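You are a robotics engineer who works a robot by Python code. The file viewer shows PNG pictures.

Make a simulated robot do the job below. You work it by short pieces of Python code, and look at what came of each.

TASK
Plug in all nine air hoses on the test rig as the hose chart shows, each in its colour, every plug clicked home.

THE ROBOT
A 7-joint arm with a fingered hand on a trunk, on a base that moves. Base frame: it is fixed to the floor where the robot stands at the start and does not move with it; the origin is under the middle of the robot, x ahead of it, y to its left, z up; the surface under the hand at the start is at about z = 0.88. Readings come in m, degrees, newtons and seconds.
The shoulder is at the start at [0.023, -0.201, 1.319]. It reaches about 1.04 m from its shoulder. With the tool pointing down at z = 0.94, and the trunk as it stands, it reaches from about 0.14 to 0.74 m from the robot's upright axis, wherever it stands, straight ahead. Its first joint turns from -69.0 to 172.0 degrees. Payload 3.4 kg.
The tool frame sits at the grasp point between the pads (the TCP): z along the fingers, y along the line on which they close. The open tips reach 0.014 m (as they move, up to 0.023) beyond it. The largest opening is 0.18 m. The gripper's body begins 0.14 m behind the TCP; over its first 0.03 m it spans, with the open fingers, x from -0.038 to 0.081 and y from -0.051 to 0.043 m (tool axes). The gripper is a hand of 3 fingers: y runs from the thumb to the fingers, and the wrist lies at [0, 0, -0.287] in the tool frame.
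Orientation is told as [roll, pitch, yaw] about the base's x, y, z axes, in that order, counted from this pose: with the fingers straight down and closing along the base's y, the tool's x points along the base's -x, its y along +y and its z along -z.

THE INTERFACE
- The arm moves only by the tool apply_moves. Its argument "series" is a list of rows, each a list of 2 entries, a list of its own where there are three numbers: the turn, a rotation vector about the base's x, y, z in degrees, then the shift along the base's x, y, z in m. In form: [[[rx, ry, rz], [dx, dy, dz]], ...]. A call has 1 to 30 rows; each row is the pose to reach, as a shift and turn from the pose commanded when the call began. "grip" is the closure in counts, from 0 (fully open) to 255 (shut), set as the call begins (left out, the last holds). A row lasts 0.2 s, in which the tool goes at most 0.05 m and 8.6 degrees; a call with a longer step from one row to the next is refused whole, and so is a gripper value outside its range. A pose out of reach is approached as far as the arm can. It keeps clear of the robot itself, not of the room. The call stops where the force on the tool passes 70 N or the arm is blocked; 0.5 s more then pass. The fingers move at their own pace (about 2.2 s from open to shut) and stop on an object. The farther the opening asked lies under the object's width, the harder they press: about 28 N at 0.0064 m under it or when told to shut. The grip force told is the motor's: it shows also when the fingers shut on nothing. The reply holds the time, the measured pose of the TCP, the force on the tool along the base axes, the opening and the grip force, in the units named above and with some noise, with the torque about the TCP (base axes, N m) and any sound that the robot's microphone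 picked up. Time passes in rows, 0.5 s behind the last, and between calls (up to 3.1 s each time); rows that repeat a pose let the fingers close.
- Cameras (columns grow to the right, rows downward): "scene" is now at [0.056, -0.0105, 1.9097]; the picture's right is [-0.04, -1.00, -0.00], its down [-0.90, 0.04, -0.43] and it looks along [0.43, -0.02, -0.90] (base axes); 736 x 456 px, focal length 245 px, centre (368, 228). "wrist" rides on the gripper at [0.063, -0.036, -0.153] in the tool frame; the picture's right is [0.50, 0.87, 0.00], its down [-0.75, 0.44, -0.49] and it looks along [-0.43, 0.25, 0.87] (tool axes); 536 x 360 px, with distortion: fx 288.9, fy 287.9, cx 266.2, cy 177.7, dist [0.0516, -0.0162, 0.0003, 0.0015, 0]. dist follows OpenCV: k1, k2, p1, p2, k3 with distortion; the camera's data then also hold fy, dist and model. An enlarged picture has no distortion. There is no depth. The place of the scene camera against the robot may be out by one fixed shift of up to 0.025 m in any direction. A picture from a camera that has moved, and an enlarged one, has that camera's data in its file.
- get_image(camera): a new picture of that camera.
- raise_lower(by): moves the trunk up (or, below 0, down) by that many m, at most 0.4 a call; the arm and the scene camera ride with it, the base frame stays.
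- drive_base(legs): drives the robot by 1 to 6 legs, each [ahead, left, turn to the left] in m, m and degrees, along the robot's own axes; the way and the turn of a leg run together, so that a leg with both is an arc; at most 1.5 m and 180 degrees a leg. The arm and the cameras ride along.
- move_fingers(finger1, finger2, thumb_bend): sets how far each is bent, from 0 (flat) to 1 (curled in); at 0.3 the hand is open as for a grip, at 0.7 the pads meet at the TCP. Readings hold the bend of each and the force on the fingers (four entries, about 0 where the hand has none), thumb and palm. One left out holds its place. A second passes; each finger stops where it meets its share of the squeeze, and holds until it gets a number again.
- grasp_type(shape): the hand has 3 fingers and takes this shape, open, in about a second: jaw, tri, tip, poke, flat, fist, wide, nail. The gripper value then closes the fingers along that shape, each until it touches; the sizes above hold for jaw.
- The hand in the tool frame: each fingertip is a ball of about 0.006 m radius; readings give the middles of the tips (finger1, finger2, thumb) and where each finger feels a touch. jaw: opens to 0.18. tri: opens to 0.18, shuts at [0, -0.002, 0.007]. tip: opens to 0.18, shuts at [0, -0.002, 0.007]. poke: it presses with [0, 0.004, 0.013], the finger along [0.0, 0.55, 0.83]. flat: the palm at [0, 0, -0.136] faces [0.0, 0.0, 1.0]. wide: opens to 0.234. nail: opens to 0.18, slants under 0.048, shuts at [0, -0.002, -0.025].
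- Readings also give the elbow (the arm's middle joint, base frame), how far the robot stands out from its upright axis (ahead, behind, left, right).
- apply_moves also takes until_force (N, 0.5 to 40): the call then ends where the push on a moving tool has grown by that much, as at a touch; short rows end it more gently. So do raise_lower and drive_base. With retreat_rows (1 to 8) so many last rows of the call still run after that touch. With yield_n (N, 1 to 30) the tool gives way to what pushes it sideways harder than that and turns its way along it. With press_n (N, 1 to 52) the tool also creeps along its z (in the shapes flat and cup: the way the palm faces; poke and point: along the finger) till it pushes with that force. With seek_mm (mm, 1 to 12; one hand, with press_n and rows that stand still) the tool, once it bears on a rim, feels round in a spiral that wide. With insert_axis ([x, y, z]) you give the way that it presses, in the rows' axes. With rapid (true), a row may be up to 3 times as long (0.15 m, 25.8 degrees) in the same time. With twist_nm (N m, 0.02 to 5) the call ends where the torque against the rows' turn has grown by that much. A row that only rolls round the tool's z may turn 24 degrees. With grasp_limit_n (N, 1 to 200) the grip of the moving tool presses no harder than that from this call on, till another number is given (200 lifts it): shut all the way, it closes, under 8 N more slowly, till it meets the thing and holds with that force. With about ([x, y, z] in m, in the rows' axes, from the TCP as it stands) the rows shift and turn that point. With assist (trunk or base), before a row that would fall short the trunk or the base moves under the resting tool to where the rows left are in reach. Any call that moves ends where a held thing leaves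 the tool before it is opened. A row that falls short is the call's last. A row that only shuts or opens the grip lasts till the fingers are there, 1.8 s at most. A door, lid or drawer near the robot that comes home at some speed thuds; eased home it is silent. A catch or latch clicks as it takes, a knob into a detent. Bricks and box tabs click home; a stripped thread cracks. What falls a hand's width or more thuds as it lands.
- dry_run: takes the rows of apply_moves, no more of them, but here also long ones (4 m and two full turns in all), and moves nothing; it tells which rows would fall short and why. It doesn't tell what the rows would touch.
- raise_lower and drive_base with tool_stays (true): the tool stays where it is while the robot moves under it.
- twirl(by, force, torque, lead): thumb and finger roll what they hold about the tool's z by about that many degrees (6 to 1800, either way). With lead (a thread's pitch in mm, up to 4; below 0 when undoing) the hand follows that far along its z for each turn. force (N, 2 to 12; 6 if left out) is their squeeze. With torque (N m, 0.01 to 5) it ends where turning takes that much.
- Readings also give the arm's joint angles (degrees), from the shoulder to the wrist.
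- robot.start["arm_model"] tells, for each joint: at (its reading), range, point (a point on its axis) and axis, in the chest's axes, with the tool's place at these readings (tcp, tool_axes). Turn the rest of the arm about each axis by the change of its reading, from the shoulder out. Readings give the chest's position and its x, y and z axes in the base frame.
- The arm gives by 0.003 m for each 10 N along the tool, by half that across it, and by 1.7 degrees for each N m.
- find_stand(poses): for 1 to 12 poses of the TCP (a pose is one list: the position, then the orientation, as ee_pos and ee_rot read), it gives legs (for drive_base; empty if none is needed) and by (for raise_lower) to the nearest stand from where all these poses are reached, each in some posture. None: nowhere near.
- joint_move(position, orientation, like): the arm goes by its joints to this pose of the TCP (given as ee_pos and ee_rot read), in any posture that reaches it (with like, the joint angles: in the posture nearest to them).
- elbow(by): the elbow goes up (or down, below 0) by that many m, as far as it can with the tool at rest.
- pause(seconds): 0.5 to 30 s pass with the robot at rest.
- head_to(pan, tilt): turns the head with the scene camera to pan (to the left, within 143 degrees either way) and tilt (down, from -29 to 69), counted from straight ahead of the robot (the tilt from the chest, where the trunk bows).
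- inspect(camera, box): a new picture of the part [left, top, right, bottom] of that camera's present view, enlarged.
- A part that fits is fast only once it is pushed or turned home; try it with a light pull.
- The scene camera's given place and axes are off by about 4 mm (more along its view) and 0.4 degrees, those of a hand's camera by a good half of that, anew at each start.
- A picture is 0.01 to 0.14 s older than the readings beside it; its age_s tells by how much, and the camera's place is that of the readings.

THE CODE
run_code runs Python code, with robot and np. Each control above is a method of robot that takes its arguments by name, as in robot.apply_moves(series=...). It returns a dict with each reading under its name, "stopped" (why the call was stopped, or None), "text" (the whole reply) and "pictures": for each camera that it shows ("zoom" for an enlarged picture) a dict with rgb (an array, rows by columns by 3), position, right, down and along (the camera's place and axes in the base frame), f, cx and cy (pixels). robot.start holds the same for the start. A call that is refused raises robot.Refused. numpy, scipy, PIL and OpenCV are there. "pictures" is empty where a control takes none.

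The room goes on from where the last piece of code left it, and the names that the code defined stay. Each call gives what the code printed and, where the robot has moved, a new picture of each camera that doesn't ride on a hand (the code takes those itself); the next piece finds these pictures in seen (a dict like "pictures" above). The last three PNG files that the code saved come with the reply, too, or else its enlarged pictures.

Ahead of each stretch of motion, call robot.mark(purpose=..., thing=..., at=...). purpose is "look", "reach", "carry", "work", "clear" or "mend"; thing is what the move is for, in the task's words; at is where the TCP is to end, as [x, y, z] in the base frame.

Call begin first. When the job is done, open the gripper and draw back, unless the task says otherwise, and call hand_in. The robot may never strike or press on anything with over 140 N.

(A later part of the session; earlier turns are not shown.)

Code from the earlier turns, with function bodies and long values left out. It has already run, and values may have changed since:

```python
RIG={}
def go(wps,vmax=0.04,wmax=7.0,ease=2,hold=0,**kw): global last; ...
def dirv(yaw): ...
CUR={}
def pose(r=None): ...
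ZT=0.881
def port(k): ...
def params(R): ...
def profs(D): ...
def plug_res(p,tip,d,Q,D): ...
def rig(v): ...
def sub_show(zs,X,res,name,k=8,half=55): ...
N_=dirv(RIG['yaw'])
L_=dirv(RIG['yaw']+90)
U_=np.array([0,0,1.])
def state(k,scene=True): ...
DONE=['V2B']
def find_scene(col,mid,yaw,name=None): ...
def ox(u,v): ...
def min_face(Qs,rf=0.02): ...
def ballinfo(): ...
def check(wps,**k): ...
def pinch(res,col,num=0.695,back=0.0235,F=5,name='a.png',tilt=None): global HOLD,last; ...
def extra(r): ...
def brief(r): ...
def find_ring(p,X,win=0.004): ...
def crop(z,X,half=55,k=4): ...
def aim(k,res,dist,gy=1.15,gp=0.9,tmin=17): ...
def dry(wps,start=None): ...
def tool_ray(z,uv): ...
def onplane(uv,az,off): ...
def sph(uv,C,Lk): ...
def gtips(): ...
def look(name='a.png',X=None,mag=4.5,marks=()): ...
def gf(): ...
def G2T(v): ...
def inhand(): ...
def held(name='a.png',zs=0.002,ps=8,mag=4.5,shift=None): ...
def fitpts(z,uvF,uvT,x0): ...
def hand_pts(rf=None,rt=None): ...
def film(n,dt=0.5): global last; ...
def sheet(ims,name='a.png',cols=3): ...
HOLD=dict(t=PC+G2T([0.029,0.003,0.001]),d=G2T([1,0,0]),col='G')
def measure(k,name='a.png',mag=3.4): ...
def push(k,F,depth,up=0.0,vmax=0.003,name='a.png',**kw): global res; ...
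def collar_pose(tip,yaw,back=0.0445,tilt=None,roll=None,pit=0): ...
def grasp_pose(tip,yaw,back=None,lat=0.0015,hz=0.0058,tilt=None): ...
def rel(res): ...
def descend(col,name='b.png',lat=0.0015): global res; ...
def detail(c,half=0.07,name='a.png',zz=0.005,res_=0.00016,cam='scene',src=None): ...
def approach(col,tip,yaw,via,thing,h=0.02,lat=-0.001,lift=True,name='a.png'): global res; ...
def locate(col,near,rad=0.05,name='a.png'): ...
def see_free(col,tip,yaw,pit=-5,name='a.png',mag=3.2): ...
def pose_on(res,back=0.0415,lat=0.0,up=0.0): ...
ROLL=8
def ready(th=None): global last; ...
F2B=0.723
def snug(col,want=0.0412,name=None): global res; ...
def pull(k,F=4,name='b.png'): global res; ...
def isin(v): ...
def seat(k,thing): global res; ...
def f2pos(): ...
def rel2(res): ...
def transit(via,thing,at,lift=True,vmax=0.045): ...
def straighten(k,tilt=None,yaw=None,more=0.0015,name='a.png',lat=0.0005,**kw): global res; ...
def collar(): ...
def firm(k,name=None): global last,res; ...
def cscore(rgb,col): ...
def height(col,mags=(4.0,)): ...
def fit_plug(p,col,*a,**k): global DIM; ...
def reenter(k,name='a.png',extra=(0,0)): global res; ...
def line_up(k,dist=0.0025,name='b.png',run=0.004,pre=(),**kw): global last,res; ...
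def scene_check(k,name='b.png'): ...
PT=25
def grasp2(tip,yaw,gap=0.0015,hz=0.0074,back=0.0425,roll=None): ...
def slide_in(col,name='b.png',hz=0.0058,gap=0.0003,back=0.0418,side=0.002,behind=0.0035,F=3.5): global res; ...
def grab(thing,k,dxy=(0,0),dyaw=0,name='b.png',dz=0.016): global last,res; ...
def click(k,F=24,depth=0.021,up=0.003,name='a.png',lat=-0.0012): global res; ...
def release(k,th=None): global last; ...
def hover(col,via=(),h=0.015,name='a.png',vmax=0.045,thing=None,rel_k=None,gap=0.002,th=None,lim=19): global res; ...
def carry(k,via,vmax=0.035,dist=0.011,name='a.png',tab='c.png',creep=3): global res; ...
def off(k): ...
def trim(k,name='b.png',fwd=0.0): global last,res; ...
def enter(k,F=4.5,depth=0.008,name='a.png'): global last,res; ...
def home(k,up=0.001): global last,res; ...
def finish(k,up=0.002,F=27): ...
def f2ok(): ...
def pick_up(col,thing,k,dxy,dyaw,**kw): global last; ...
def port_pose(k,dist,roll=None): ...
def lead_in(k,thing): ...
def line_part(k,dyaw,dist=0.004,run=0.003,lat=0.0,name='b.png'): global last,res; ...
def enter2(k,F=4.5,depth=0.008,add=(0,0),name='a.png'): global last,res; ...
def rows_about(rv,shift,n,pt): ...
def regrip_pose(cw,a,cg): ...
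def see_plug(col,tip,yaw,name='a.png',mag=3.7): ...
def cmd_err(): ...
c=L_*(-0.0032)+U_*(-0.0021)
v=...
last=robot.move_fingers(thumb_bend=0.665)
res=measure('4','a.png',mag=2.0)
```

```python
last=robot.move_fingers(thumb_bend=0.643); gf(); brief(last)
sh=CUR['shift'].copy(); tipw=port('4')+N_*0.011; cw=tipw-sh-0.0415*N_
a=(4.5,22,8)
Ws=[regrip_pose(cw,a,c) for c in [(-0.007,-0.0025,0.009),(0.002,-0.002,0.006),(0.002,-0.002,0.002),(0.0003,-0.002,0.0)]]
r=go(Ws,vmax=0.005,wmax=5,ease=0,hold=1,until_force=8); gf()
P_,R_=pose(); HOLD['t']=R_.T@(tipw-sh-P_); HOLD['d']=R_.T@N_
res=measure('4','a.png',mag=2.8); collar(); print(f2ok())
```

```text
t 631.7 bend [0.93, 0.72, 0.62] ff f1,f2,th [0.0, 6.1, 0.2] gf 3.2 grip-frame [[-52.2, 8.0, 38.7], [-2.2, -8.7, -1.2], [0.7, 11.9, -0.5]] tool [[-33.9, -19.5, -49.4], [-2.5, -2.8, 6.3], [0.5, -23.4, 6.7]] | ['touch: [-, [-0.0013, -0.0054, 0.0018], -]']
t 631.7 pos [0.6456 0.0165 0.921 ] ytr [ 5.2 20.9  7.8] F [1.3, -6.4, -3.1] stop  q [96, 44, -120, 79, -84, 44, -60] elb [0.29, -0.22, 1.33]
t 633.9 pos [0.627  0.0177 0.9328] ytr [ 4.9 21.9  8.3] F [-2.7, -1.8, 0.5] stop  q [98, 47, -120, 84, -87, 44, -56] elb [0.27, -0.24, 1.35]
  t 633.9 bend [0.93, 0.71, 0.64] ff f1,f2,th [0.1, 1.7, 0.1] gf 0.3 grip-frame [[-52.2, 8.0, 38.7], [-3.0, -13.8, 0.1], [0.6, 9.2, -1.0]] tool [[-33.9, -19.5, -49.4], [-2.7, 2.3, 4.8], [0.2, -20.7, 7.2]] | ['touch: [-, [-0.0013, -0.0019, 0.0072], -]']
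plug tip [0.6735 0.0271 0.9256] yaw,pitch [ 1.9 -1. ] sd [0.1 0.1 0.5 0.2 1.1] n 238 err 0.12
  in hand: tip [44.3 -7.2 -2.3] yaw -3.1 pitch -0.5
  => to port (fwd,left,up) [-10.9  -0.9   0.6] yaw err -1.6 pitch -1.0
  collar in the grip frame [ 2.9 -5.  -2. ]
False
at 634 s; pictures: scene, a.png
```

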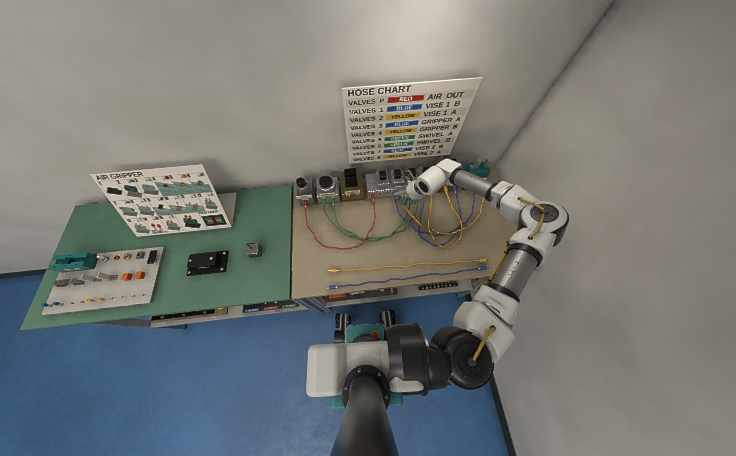

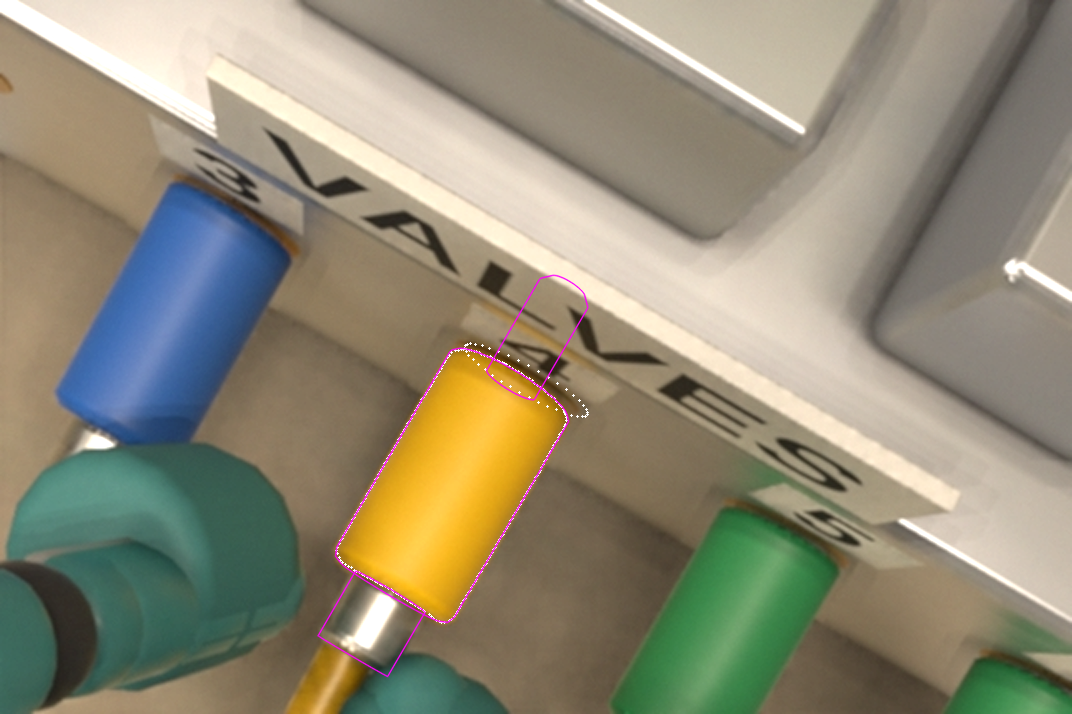

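```python
last=robot.apply_moves(series=[[[0,0,0],p.round(5).tolist()] for p in (-L_*0.003-U_*0.001+N_*0.0005,-L_*0.0022-U_*0.0018+N_*0.003)]); brief(last); gf()
P_,R_=pose(); HOLD['t']=R_.T@(res[0]-CUR['shift']-P_); HOLD['d']=R_.T@N_
res=measure('4','b.png',mag=2.8); c=collar()
if c[0]<0.002 and abs(c[2]+0.0005)<0.002:
    robot.mark(purpose='work',thing='yellow hose, plug in VALVES 4',at=(pose()[0]-N_*0.003).tolist())
    c=firm('4','c.png'); brief(last)
    dp=pull('4',F=6,name='a.png'); print('depth',dp)
```

```text
t 635.1 pos [0.6305 0.0159 0.9318] ytr [ 5.  21.9  8.4] F [-0.8, -0.4, -0.3] stop  q [98, 47, -120, 83, -87, 43, -57] elb [0.27, -0.23, 1.34]
  t 635.1 bend [0.93, 0.7, 0.63] ff f1,f2,th [0.0, 1.1, 0.0] gf 0.2 grip-frame [[-52.2, 8.0, 38.7], [-6.6, -12.9, -3.0], [0.8, 8.9, -0.6]] tool [[-33.9, -19.5, -49.4], [-7.2, 1.4, 6.3], [0.5, -20.4, 6.9]] | ['touch: [-, [-0.0038, -0.0043, 0.0076], -]']
plug tip [0.6735 0.0266 0.9258] yaw,pitch [1.2 1.9] sd [0.1 0.1 0.5 0.2 1.1] n 229 err 0.13
  in hand: tip [41.  -5.6 -1.3] yaw -3.4 pitch 2.5
  => to port (fwd,left,up) [-10.9  -0.3   0.4] yaw err -2.4 pitch 1.9
  collar in the grip frame [-0.4 -3.1 -3.1]
at 635 s; pictures: scene, b.png
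```

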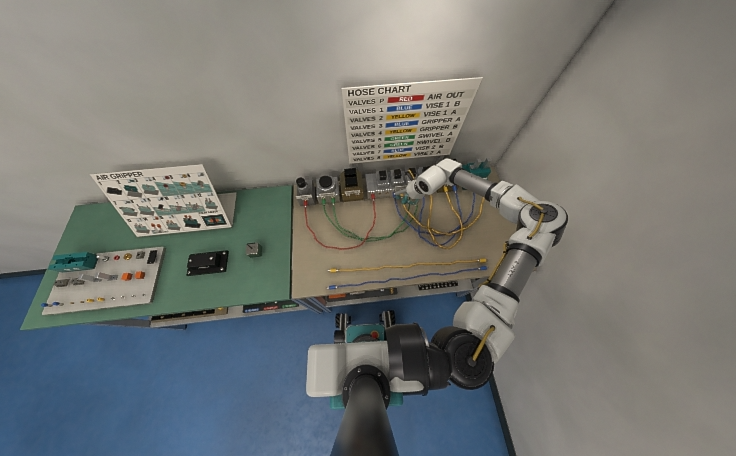

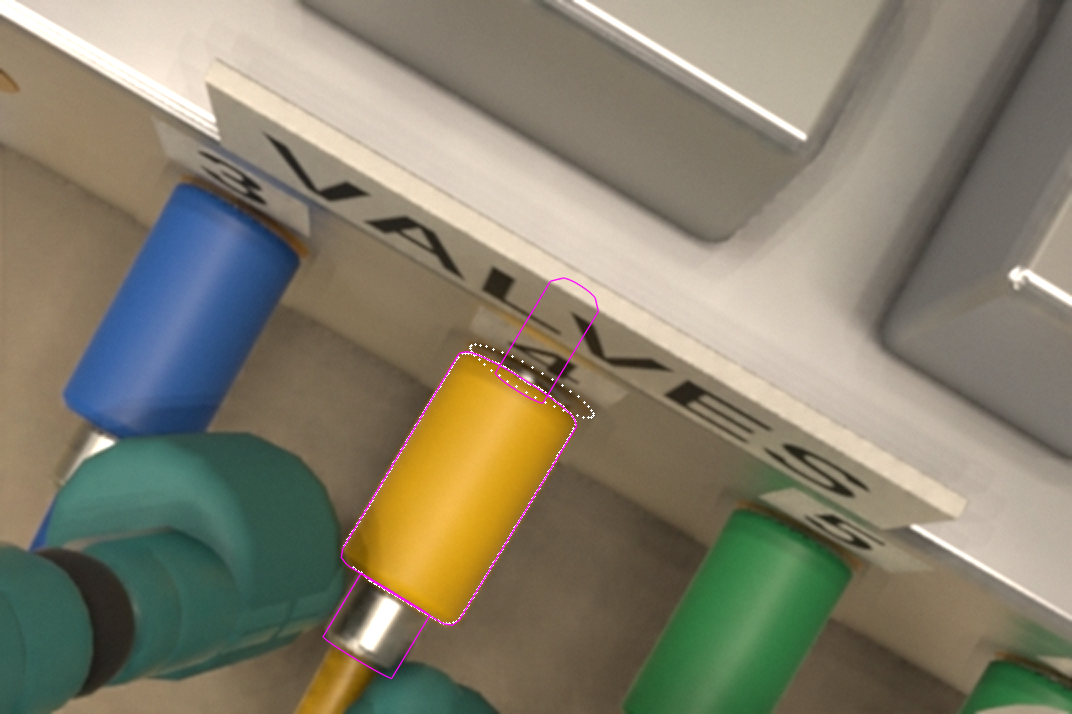

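```python
last=robot.apply_moves(series=[[[0,0,0],p.round(5).tolist()] for p in (-L_*0.002-U_*0.001,-L_*0.003-U_*0.002)]); brief(last); gf()
P_,R_=pose(); HOLD['t']=R_.T@(res[0]-CUR['shift']-P_); HOLD['d']=R_.T@N_
res=measure('4','b.png',mag=2.8); c=collar(); print(f2ok(), last['fingertips'])
if c[0]<0.002 and abs(c[2]+0.0005)<0.0025 and last['fingertips'][1][0]>-0.003:
    robot.mark(purpose='work',thing='yellow hose, plug in VALVES 4',at=(pose()[0]-N_*0.003).tolist())
    c=firm('4','c.png'); brief(last)
    dp=pull('4',F=6,name='a.png'); print('depth',dp)
```

```text
t 636.1 pos [0.633  0.014  0.9301] ytr [ 5.  21.9  8.4] F [-1.1, -0.9, 2.7] stop  q [98, 47, -120, 83, -87, 43, -57] elb [0.27, -0.23, 1.34]
  t 636.1 bend [0.93, 0.71, 0.63] ff f1,f2,th [0.1, 1.9, 2.0] gf 1.9 grip-frame [[-52.2, 8.0, 38.7], [-9.5, -7.0, -0.6], [-0.1, 9.8, 0.1]] tool [[-33.9, -19.5, -49.4], [-9.0, -4.5, 3.0], [-0.1, -21.3, 5.9]] | ['touch: [-, [-0.006, -0.0066, 0.0046], [0.0029, -0.0173, 0.0078]]']
plug tip [0.6743 0.0265 0.9265] yaw,pitch [0.9 2.6] sd [0.1 0.1 0.5 0.2 1.1] n 217 err 0.13
  in hand: tip [39.4 -3.3  0.7] yaw -3.6 pitch 3.2
  => to port (fwd,left,up) [-11.7  -0.2  -0.3] yaw err -2.6 pitch 2.6
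  collar in the grip frame [-1.9 -0.7 -1.6]
False [[-0.0339, -0.0195, -0.0494], [-0.009, -0.0045, 0.003], [-0.0001, -0.0213, 0.0059]]
at 636 s; pictures: scene, b.png
```

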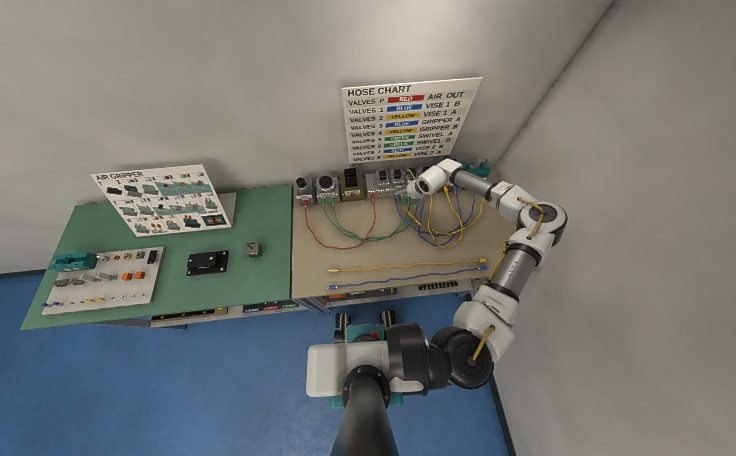

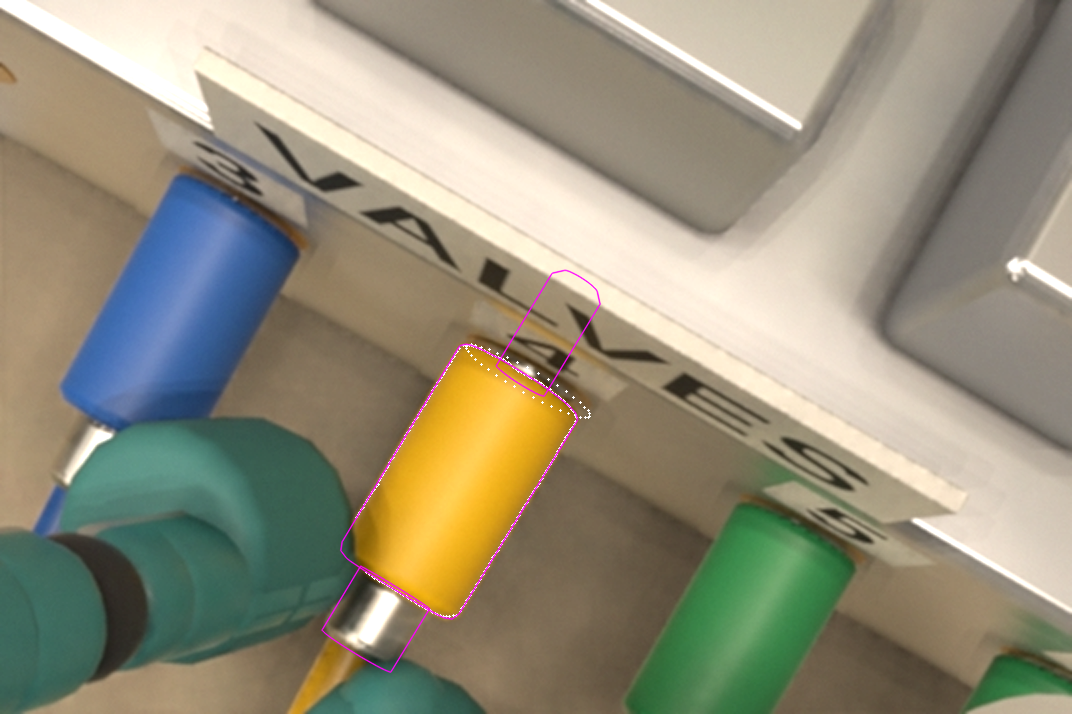

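```python
robot.mark(purpose='work',thing='yellow hose, plug in VALVES 4',at=(pose()[0]-N_*0.013).tolist())
last=robot.apply_moves(series=[[[0,0,0],p.round(5).tolist()] for p in (-N_*0.005+L_*0.001-U_*0.0003,-N_*0.0095+L_*0.0025-U_*0.001)]); brief(last); gf()
last=robot.move_fingers(thumb_bend=0.735); gf(); brief(last)
P_,R_=pose(); HOLD['t']=R_.T@(res[0]-CUR['shift']-P_); HOLD['d']=R_.T@N_
res=measure('4','b.png',mag=2.2); c=collar()
if last['finger forces'][1]>4 and last['finger forces'][4]>4:
    dp=pull('4',F=6,name='a.png'); print('depth',dp)
```

```text
t 637.2 pos [0.6271 0.0136 0.9288] ytr [ 5.  21.9  8.4] F [-0.9, -0.8, 1.1] stop stopped in row 2: the held thing left the tool; the commande q [98, 47, -120, 84, -88, 43, -56] elb [0.27, -0.24, 1.34]
  t 637.2 bend [0.93, 0.71, 0.64] ff f1,f2,th [0.1, 0.6, 0.0] gf 0.5 grip-frame [[-52.2, 8.0, 38.7], [-4.3, -9.8, -0.9], [1.0, 9.2, -2.1]] tool [[-33.9, -19.5, -49.4], [-4.3, -1.7, 5.2], [0.1, -20.7, 8.3]] | ['touch: [-, [-0.0001, -0.0049, 0.007], -]']
  t 638.4 bend [0.93, 0.72, 0.69] ff f1,f2,th [0.0, 5.1, 7.4] gf 6.6 grip-frame [[-52.2, 8.0, 38.7], [-0.5, -12.3, 2.3], [1.2, -2.8, -1.7]] tool [[-33.9, -19.5, -49.4], [0.4, 0.8, 3.7], [0.5, -8.7, 8.0]] | ['touch: [-, [0.003, -0.0014, 0.0036], [0.0032, -0.008, 0.0047]]']
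t 638.4 pos [0.6254 0.0152 0.9267] ytr [ 5.1 21.7  8.3] F [-3.7, 0.7, 0.5] stop  q [98, 47, -120, 84, -88, 43, -56] elb [0.27, -0.24, 1.34]
plug tip [0.6742 0.0271 0.9258] yaw,pitch [ 9.1 -1.1] sd [0.1 0.1 0.6 0.2 1.3] n 257 err 0.11
  in hand: tip [46.8 -4.3  3.8] yaw 3.9 pitch -1.4
  => to port (fwd,left,up) [-11.6  -0.8   0.4] yaw err 5.6 pitch -1.1
  collar in the grip frame [ 5.4 -7.1  4.8]
t 639.7 pos [0.6234 0.0165 0.9264] ytr [ 5.  21.8  8.3] F [3.7, 4.8, -0.3] stop  q [98, 47, -120, 85, -88, 43, -55] elb [0.27, -0.24, 1.34]
  >> mean force: [2.28, 3.02, -0.04]
  t 639.7 bend [0.93, 0.71, 0.71] ff f1,f2,th [0.0, 0.0, 3.9] gf 1.8 grip-frame [[-52.2, 8.0, 38.7], [-1.4, -15.5, 0.8], [1.0, -6.9, -0.7]] tool [[-33.9, -19.5, -49.4], [-1.0, 4.0, 4.7], [0.7, -4.6, 7.0]] | ['touch: [-, -, [0.003, -0.0031, 0.0049]]']
plug tip [0.6743 0.0267 0.9248] yaw,pitch [ 9.4 -3.6] sd [0.1 0.1 0.4 0.2 0.9] n 256 err 0.13
  in hand: tip [48.7 -6.1  3.3] yaw 3.9 pitch -4.0
  => to port (fwd,left,up) [-11.7  -0.4   1.4] yaw err 5.9 pitch -3.6
depth 0.0116633326491916
at 640 s; pictures: scene, b.png, a.png
```

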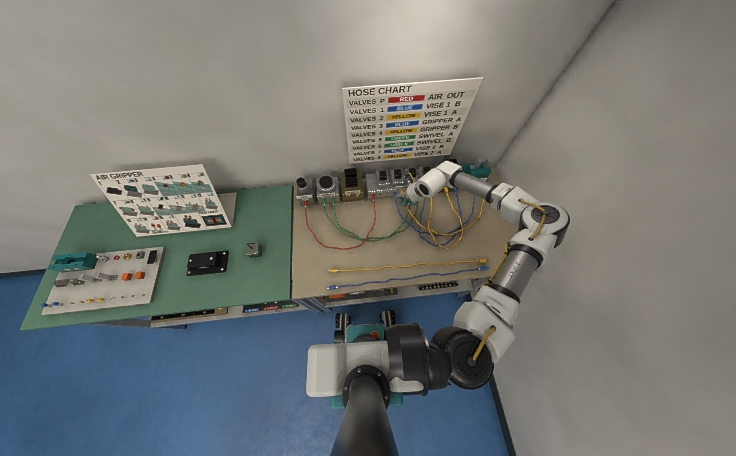

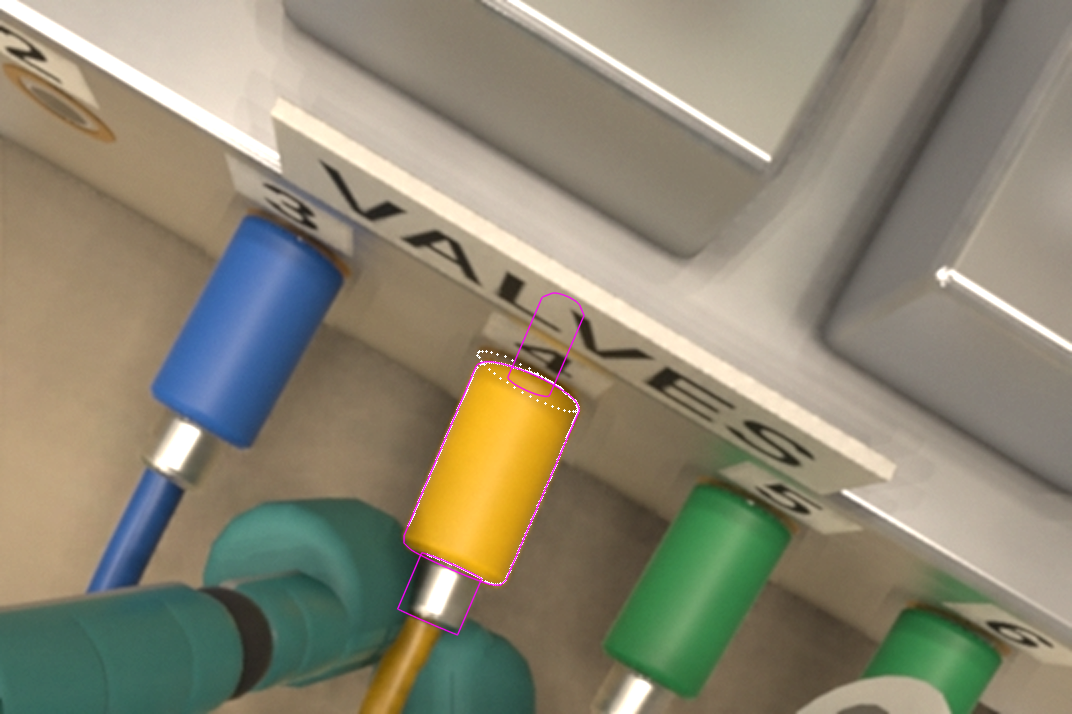

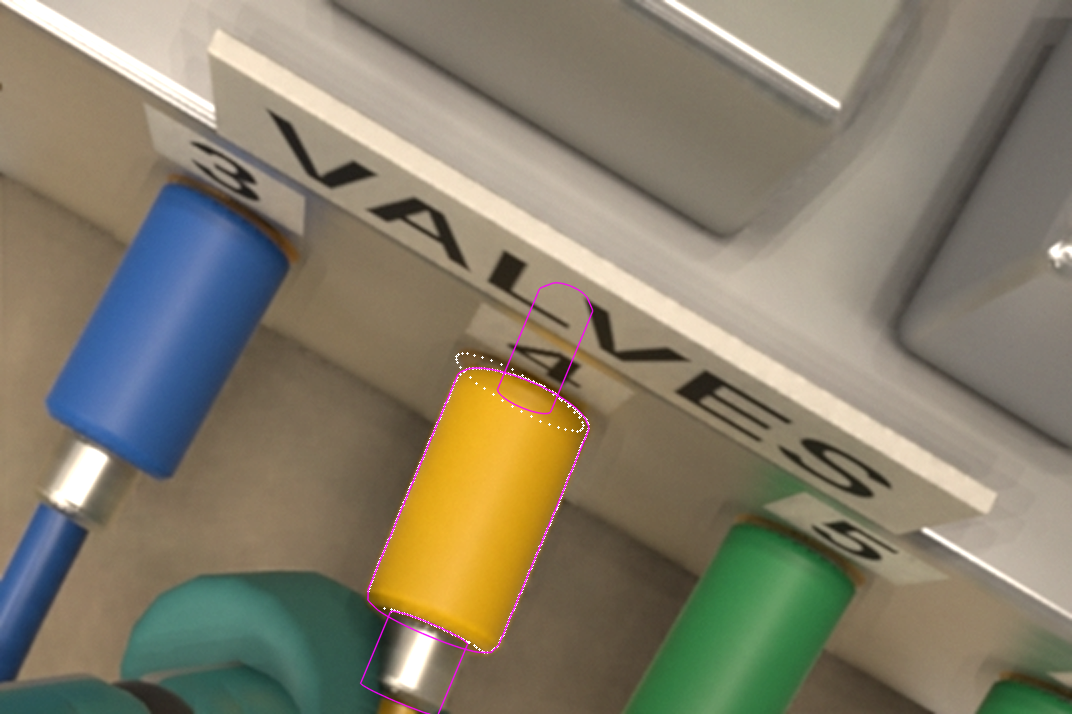

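```python
def hover(col,via=(),h=0.015,name='a.png',vmax=0.045,thing=None,rel_k=None,gap=0.002,th=None,lim=19,pre=()):
    "let go, come to just over and behind the next collar and measure the plug from there"
    global res
    P_,R_=pose(); a0=tuple(params(R_)); tip,yaw=res[0],res[1]
    G,a=grasp2(tip,yaw,gap=gap,hz=0.0074+h,back=0.046)
    wps=([(P_+d,a0) for d in pre] if len(pre) else [(P_-N_*0.008+U_*0.022-L_*0.002,a0)] if rel_k else [])+[(np.array(p[:3],float),(p[3],PT-1,p[4] if len(p)>4 else ROLL)) for p in via]
    if via: wps+=[(G+[0,0,0.022]-0.004*dirv(yaw),a)]
    wps+=[(G,a)]
    if not check(wps+[grasp2(tip,yaw)],vmax=vmax): return False
    if rel_k: release(rel_k,th)
    if thing: robot.mark(purpose='reach',thing=thing,at=grasp2(tip,yaw)[0].tolist())
    r=go(wps,vmax=vmax,hold=1,grasp_limit_n=lim); gf(); HOLD['col']=col
    if r['stopped']: return False
    res=see_plug(col,tip,yaw,name=name,mag=2.8); rel2(res); return True
res=find_scene('Y',(0.307,0.349),90,'c.png'); print(res)
ok=hover('Y',[(0.575,0.03,0.98,10,8),(0.45,0.16,0.985,52,12),(0.345,0.265,0.955,86,16)],thing='yellow hose, plug for VISE 1 A',rel_k='4',pre=[-N_*0.002+U_*0.008-L_*0.006,-N_*0.008+U_*0.026-L_*0.005]); print(ok)
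```

```text
plug tip [0.3067 0.3729 0.8884] yaw,pitch [89.1 -0. ] sd [0.1 0.1 0.1 0.3 0.2] n 305 err 2.94
(array([0.30669489, 0.37292473, 0.88838979]), np.float64(89.10647505709505), np.float64(-0.004360201063420499))
18 rows; face room 23 mm; every row is in reach
  t 640.9 bend [0.93, 0.72, 0.62] ff f1,f2,th [0.1, 0.1, 0.0] gf 0.0 grip-frame [[-52.2, 8.0, 38.7], [-1.2, -12.4, 1.4], [1.0, 13.5, -1.1]] tool [[-33.9, -19.5, -49.4], [-0.6, 0.9, 4.2], [0.5, -25.0, 7.4]] | []
t 644.9 pos [0.318  0.328  0.9082] ytr [89.2 25.2 17.1] F [0.6, -0.1, -0.1] stop  q [86, 28, -113, 102, -72, 47, -114] elb [0.34, -0.12, 1.28]
  t 644.9 bend [0.93, 0.72, 0.62] ff f1,f2,th [0.1, 0.1, 0.0] gf 0.1 grip-frame [[-52.2, 8.0, 38.7], [-1.2, -11.6, 1.1], [1.0, 13.5, -1.1]] tool [[-33.9, -19.5, -49.4], [-0.7, 0.1, 4.5], [0.5, -25.0, 7.4]] | []
plug tip [0.3079 0.3724 0.8886] yaw,pitch [89.1 -0.8] sd [0.1 0.1 0.4 0.2 0.6] n 270 err 0.2
  vs finger2: tip ahead 42.6, axis left 10.1 (10.3 = touch), collar above -15.4; f2 height 23.4
True
at 645 s; pictures: scene, c.png, a.png
```

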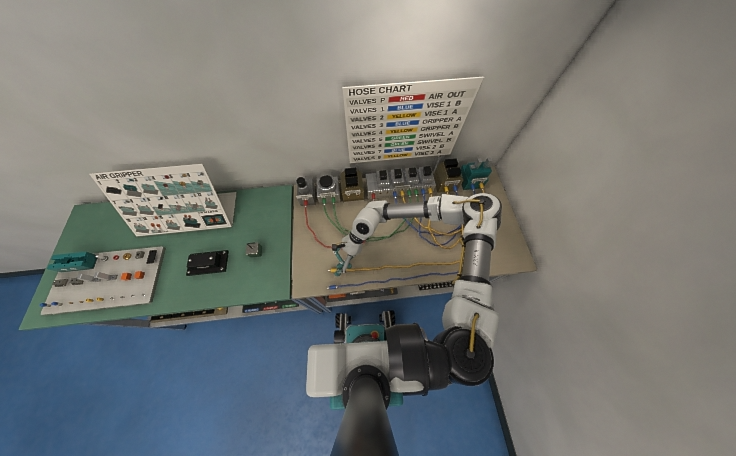

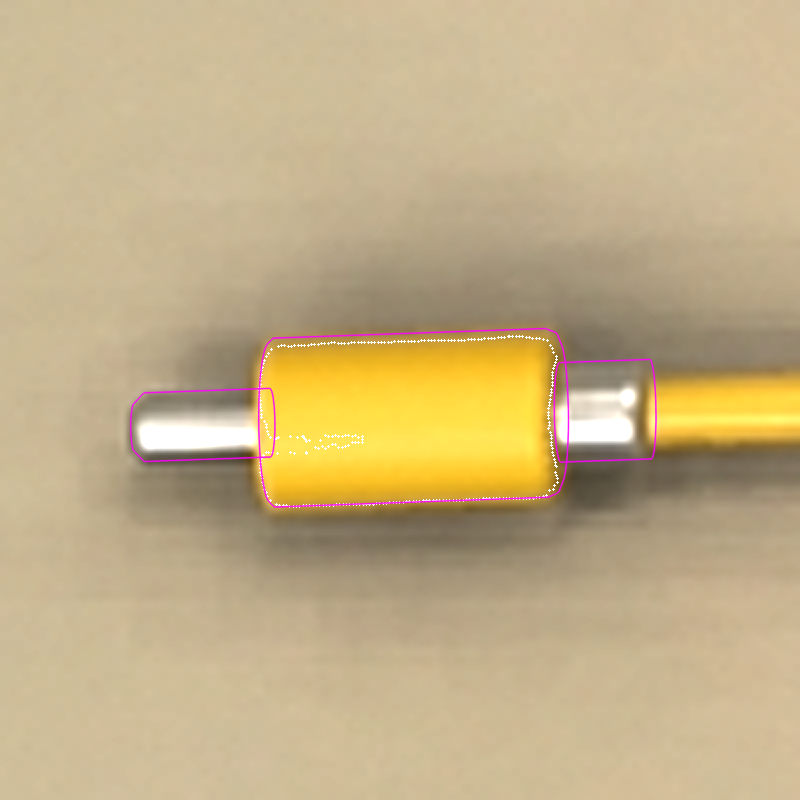

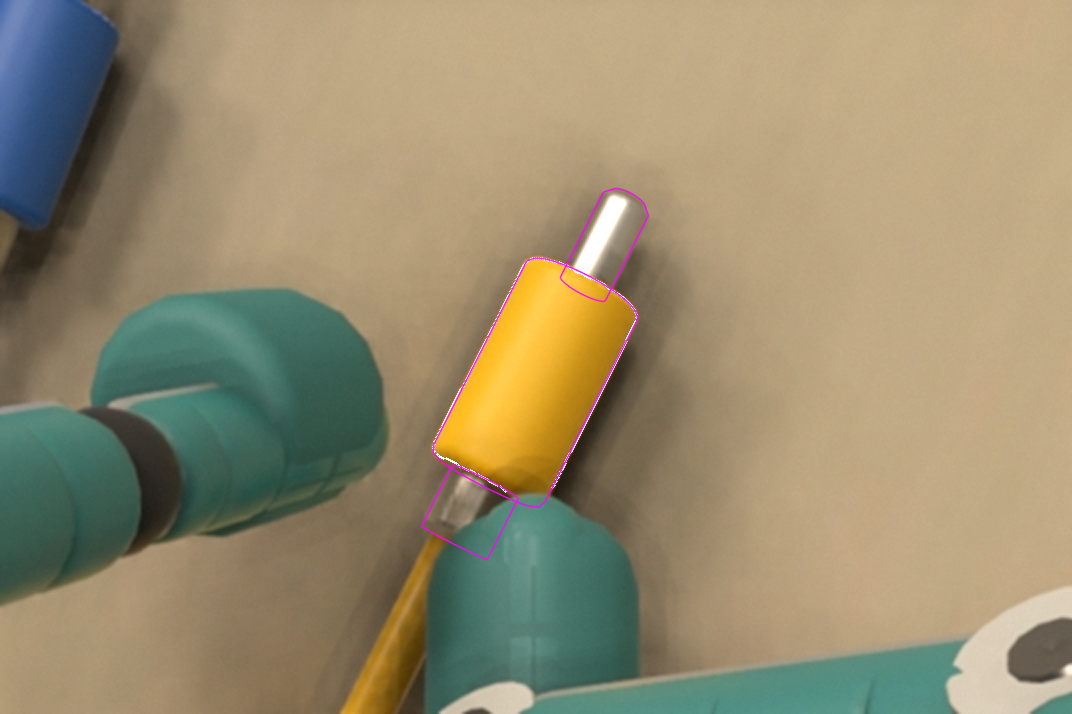

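```python
print(f2ok())
if not f2ok(): last=robot.move_fingers(finger2=F2B)
ok=slide_in('Y',hz=0.0056,name='a.png'); print(ok)
if ok and f2pos()[2]-ZT<0.0072: ok=grab('yellow hose, plug for VISE 1 A','V1A',(0.004,0.001),-2,dz=0.018); print(ok)
```

```text
True
t 646.5 pos [0.3172 0.3257 0.8913] ytr [89.1 25.2 17.1] F [0.1, -0.2, 0.5] stop  q [84, 27, -115, 100, -72, 46, -115] elb [0.34, -0.12, 1.27]
  t 646.5 bend [0.93, 0.72, 0.62] ff f1,f2,th [0.0, 0.1, 0.0] gf 0.1 grip-frame [[-52.2, 8.0, 38.7], [-1.2, -11.6, 1.1], [1.0, 13.5, -1.1]] tool [[-33.9, -19.5, -49.4], [-0.7, 0.1, 4.5], [0.5, -25.0, 7.4]] | []
plug tip [0.3065 0.3719 0.8887] yaw,pitch [89.1 -0.8] sd [0.1 0.1 0.3 0.2 0.6] n 263 err 0.22
  in hand: tip [43.4 -1.3 -2.9] yaw -0.2 pitch -4.0
  vs finger2: tip ahead 44.4, axis left 10.7 (10.3 = touch), collar above 1.5; f2 height 6.5
False
at 647 s; pictures: scene, a.png
```

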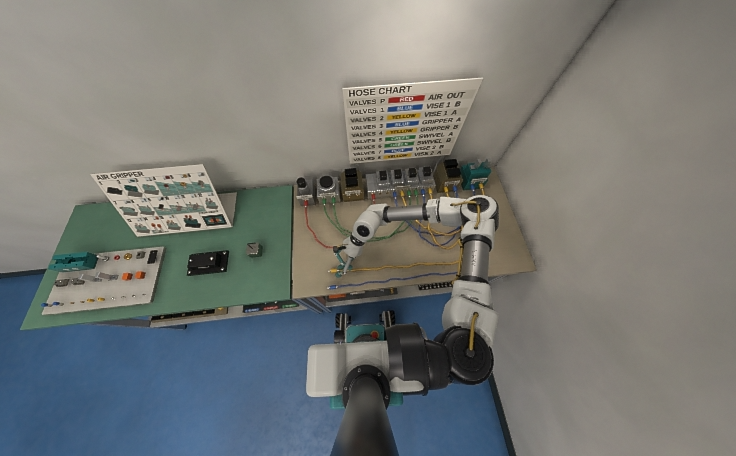

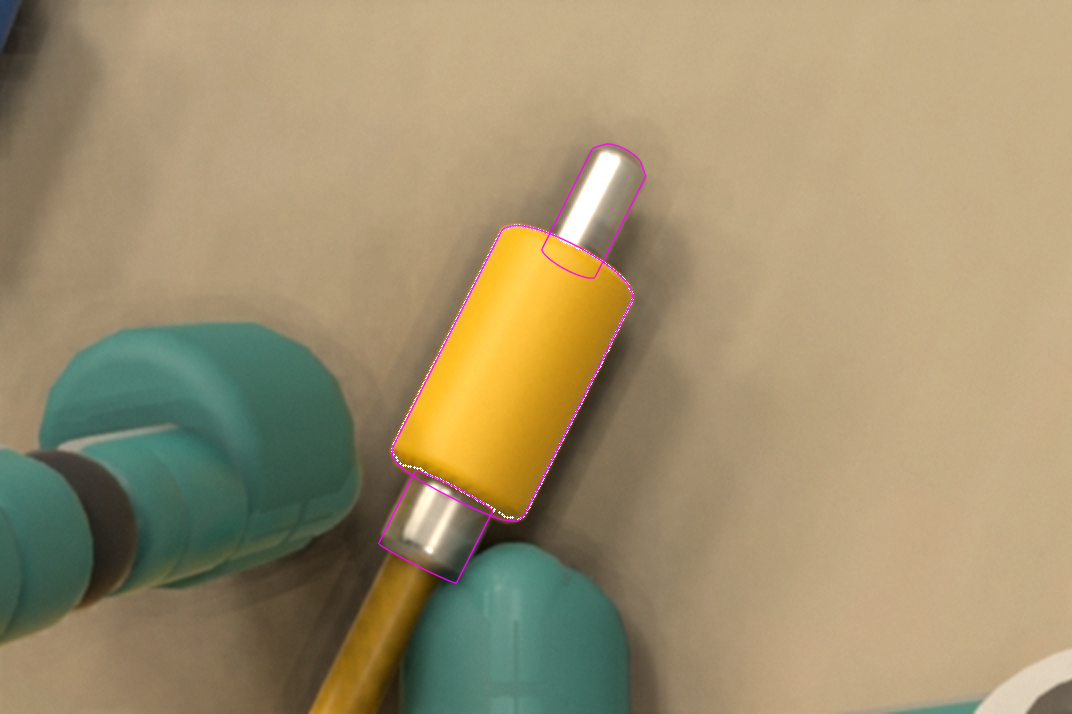

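```python
d=0.0017*dirv(res[1])+np.array([0,0,-0.0004])
last=robot.apply_moves(series=[[[0,0,0],d.round(5).tolist()]]*2); brief(last); gf()
res=see_plug('Y',res[0],res[1],name='a.png',mag=3.0); rel2(res)
h=f2pos()[2]-ZT; v=res[0]-f2pos()
if 0.0052<h<0.0072 and 0.0406<v@dirv(res[1])<0.0436:
    ok=grab('yellow hose, plug for VISE 1 A','V1A',(0.004,0.001),-2,dz=0.018); print(ok)
```

```text
t 647.1 pos [0.3175 0.3274 0.8903] ytr [89.1 25.2 17.1] F [0.0, 0.0, -0.1] stop  q [84, 27, -115, 100, -72, 46, -115] elb [0.34, -0.12, 1.27]
  t 647.1 bend [0.93, 0.72, 0.62] ff f1,f2,th [0.0, 0.0, 0.1] gf 0.1 grip-frame [[-52.2, 8.0, 38.7], [-1.2, -11.6, 1.1], [1.0, 13.5, -1.1]] tool [[-33.9, -19.5, -49.4], [-0.7, 0.1, 4.5], [0.5, -25.0, 7.4]] | []
plug tip [0.3068 0.3721 0.8882] yaw,pitch [89.1 -1.1] sd [0.1 0.1 0.3 0.2 0.6] n 264 err 0.17
  vs finger2: tip ahead 42.9, axis left 10.6 (10.3 = touch), collar above 2.0; f2 height 5.5
  t 648.4 bend [0.93, 0.72, 0.68] ff f1,f2,th [0.0, 6.7, 6.4] gf 6.4 grip-frame [[-52.2, 8.0, 38.7], [-0.8, -14.1, 1.6], [1.0, 1.4, -1.3]] tool [[-33.9, -19.5, -49.4], [-0.1, 2.6, 4.2], [0.4, -12.9, 7.6]] | ['touch: [-, [0.0003, -0.001, 0.0041], [0.0003, -0.0103, 0.0075]]']
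t 649.5 pos [0.3223 0.3293 0.9082] ytr [87.1 24.9 14. ] F [0.5, -0.2, -0.1] stop  q [88, 27, -115, 104, -76, 44, -109] elb [0.34, -0.12, 1.29]
  t 649.5 bend [0.93, 0.72, 0.68] ff f1,f2,th [0.0, 6.6, 6.6] gf 6.9 grip-frame [[-52.2, 8.0, 38.7], [-0.8, -14.1, 1.6], [0.9, 2.1, -2.1]] tool [[-33.9, -19.5, -49.4], [-0.1, 2.6, 4.2], [0.0, -13.6, 8.3]] | ['touch: [-, [0.0001, -0.0008, 0.0049], [0.0005, -0.0105, 0.0084]]']
plug tip [0.3217 0.374  0.9051] yaw,pitch [82.3  0.3] sd [0.1 0.1 0.4 0.2 1.1] n 214 err 0.08
  in hand: tip [42.1 -9.5 -0.4] yaw -4.6 pitch -1.4
  collar in the grip frame [ 0.8 -6.1  0.6]
True
at 649 s; pictures: scene, a.png, b.png
```

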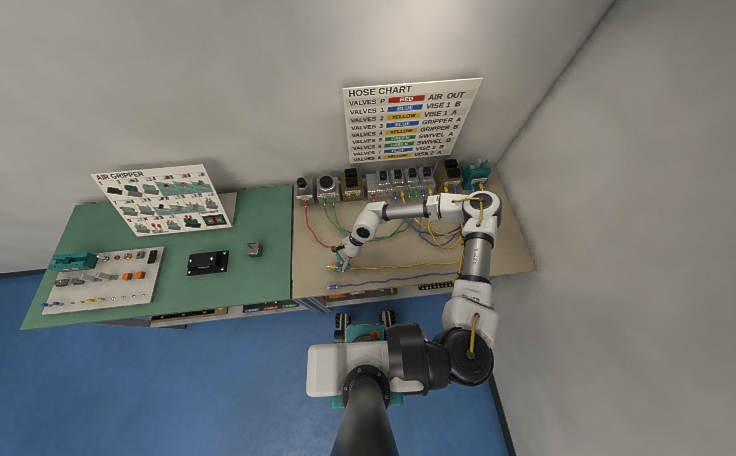

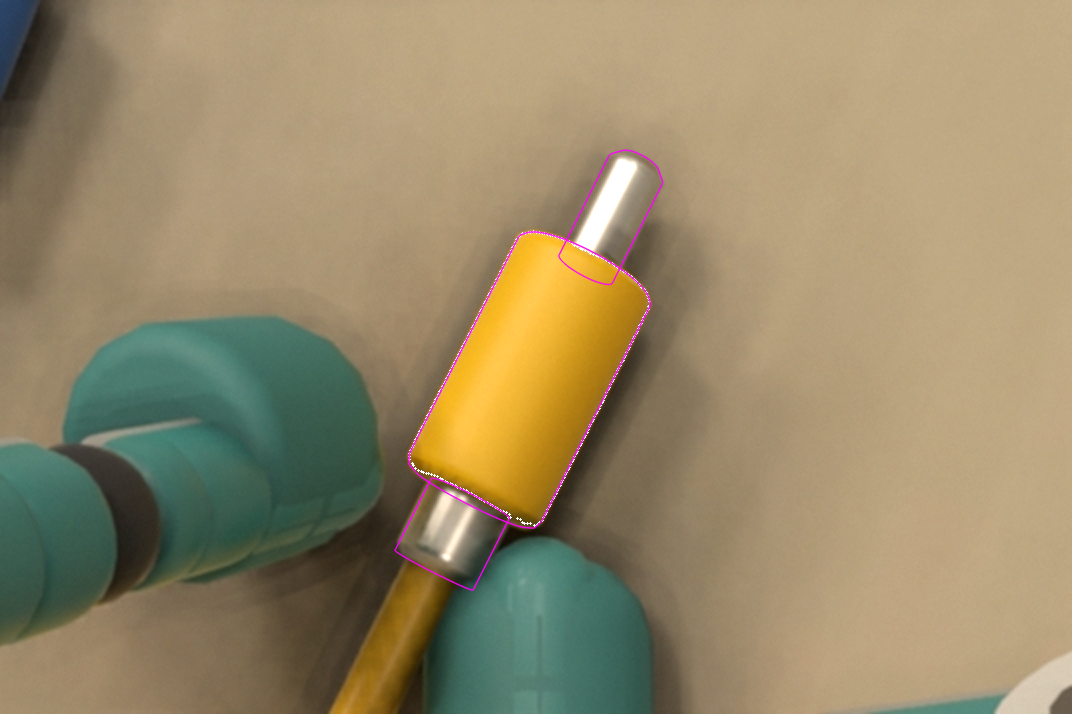

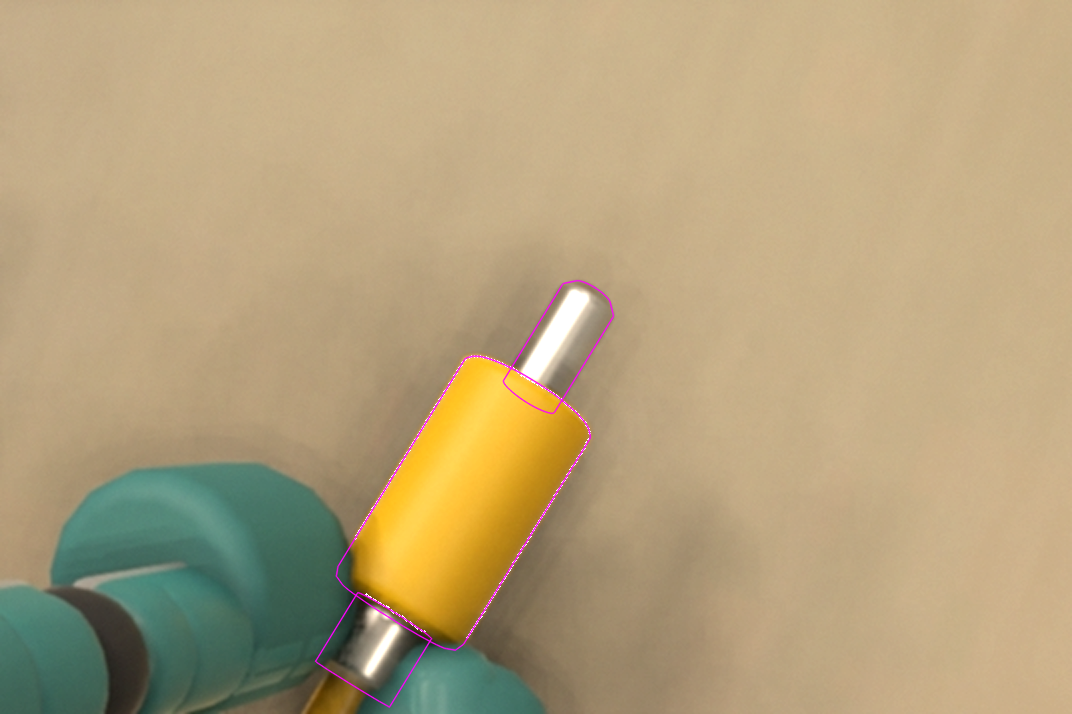

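```python
ok=carry('V1A',[(0.368,0.340,0.948,77,4),(0.447,0.330,0.966,52,6),(0.525,0.298,0.952,24,3)],vmax=0.028,creep=2.5); print(ok)
```

```text
16 rows; face room 32 mm; every row is in reach
t 653.1 pos [0.5922 0.2684 0.9301] ytr [ 8.3 21.5  7.9] F [-0.4, -0.5, -0.6] stop  q [97, 20, -116, 84, -98, 49, -27] elb [0.36, -0.08, 1.35]
  t 653.1 bend [0.93, 0.72, 0.68] ff f1,f2,th [0.0, 6.8, 6.9] gf 6.0 grip-frame [[-52.2, 8.0, 38.7], [-0.8, -14.1, 1.6], [0.9, 2.1, -2.1]] tool [[-33.9, -19.5, -49.4], [-0.1, 2.6, 4.2], [0.0, -13.6, 8.3]] | ['touch: [-, [0.0003, -0.0011, 0.0055], [0.0012, -0.01, 0.0087]]']
  rings ['V1A', 'V1B'] camera shift [-0.2 -0.1  0.3] res [-0.2 -0.3  0.5  0.6]
plug tip [0.6356 0.279  0.9259] yaw,pitch [5.9 0.6] sd [0.1 0.1 0.6 0.2 1.3] n 200 err 0.16
  in hand: tip [42.4 -7.9  0.9] yaw -2.3 pitch 1.4
  => to port (fwd,left,up) [11.6 -1.9  0.3] yaw err 2.4 pitch 0.6
  collar in the grip frame [ 0.9 -6.2 -0.1]
True
at 653 s; pictures: scene, c.png, a.png
```

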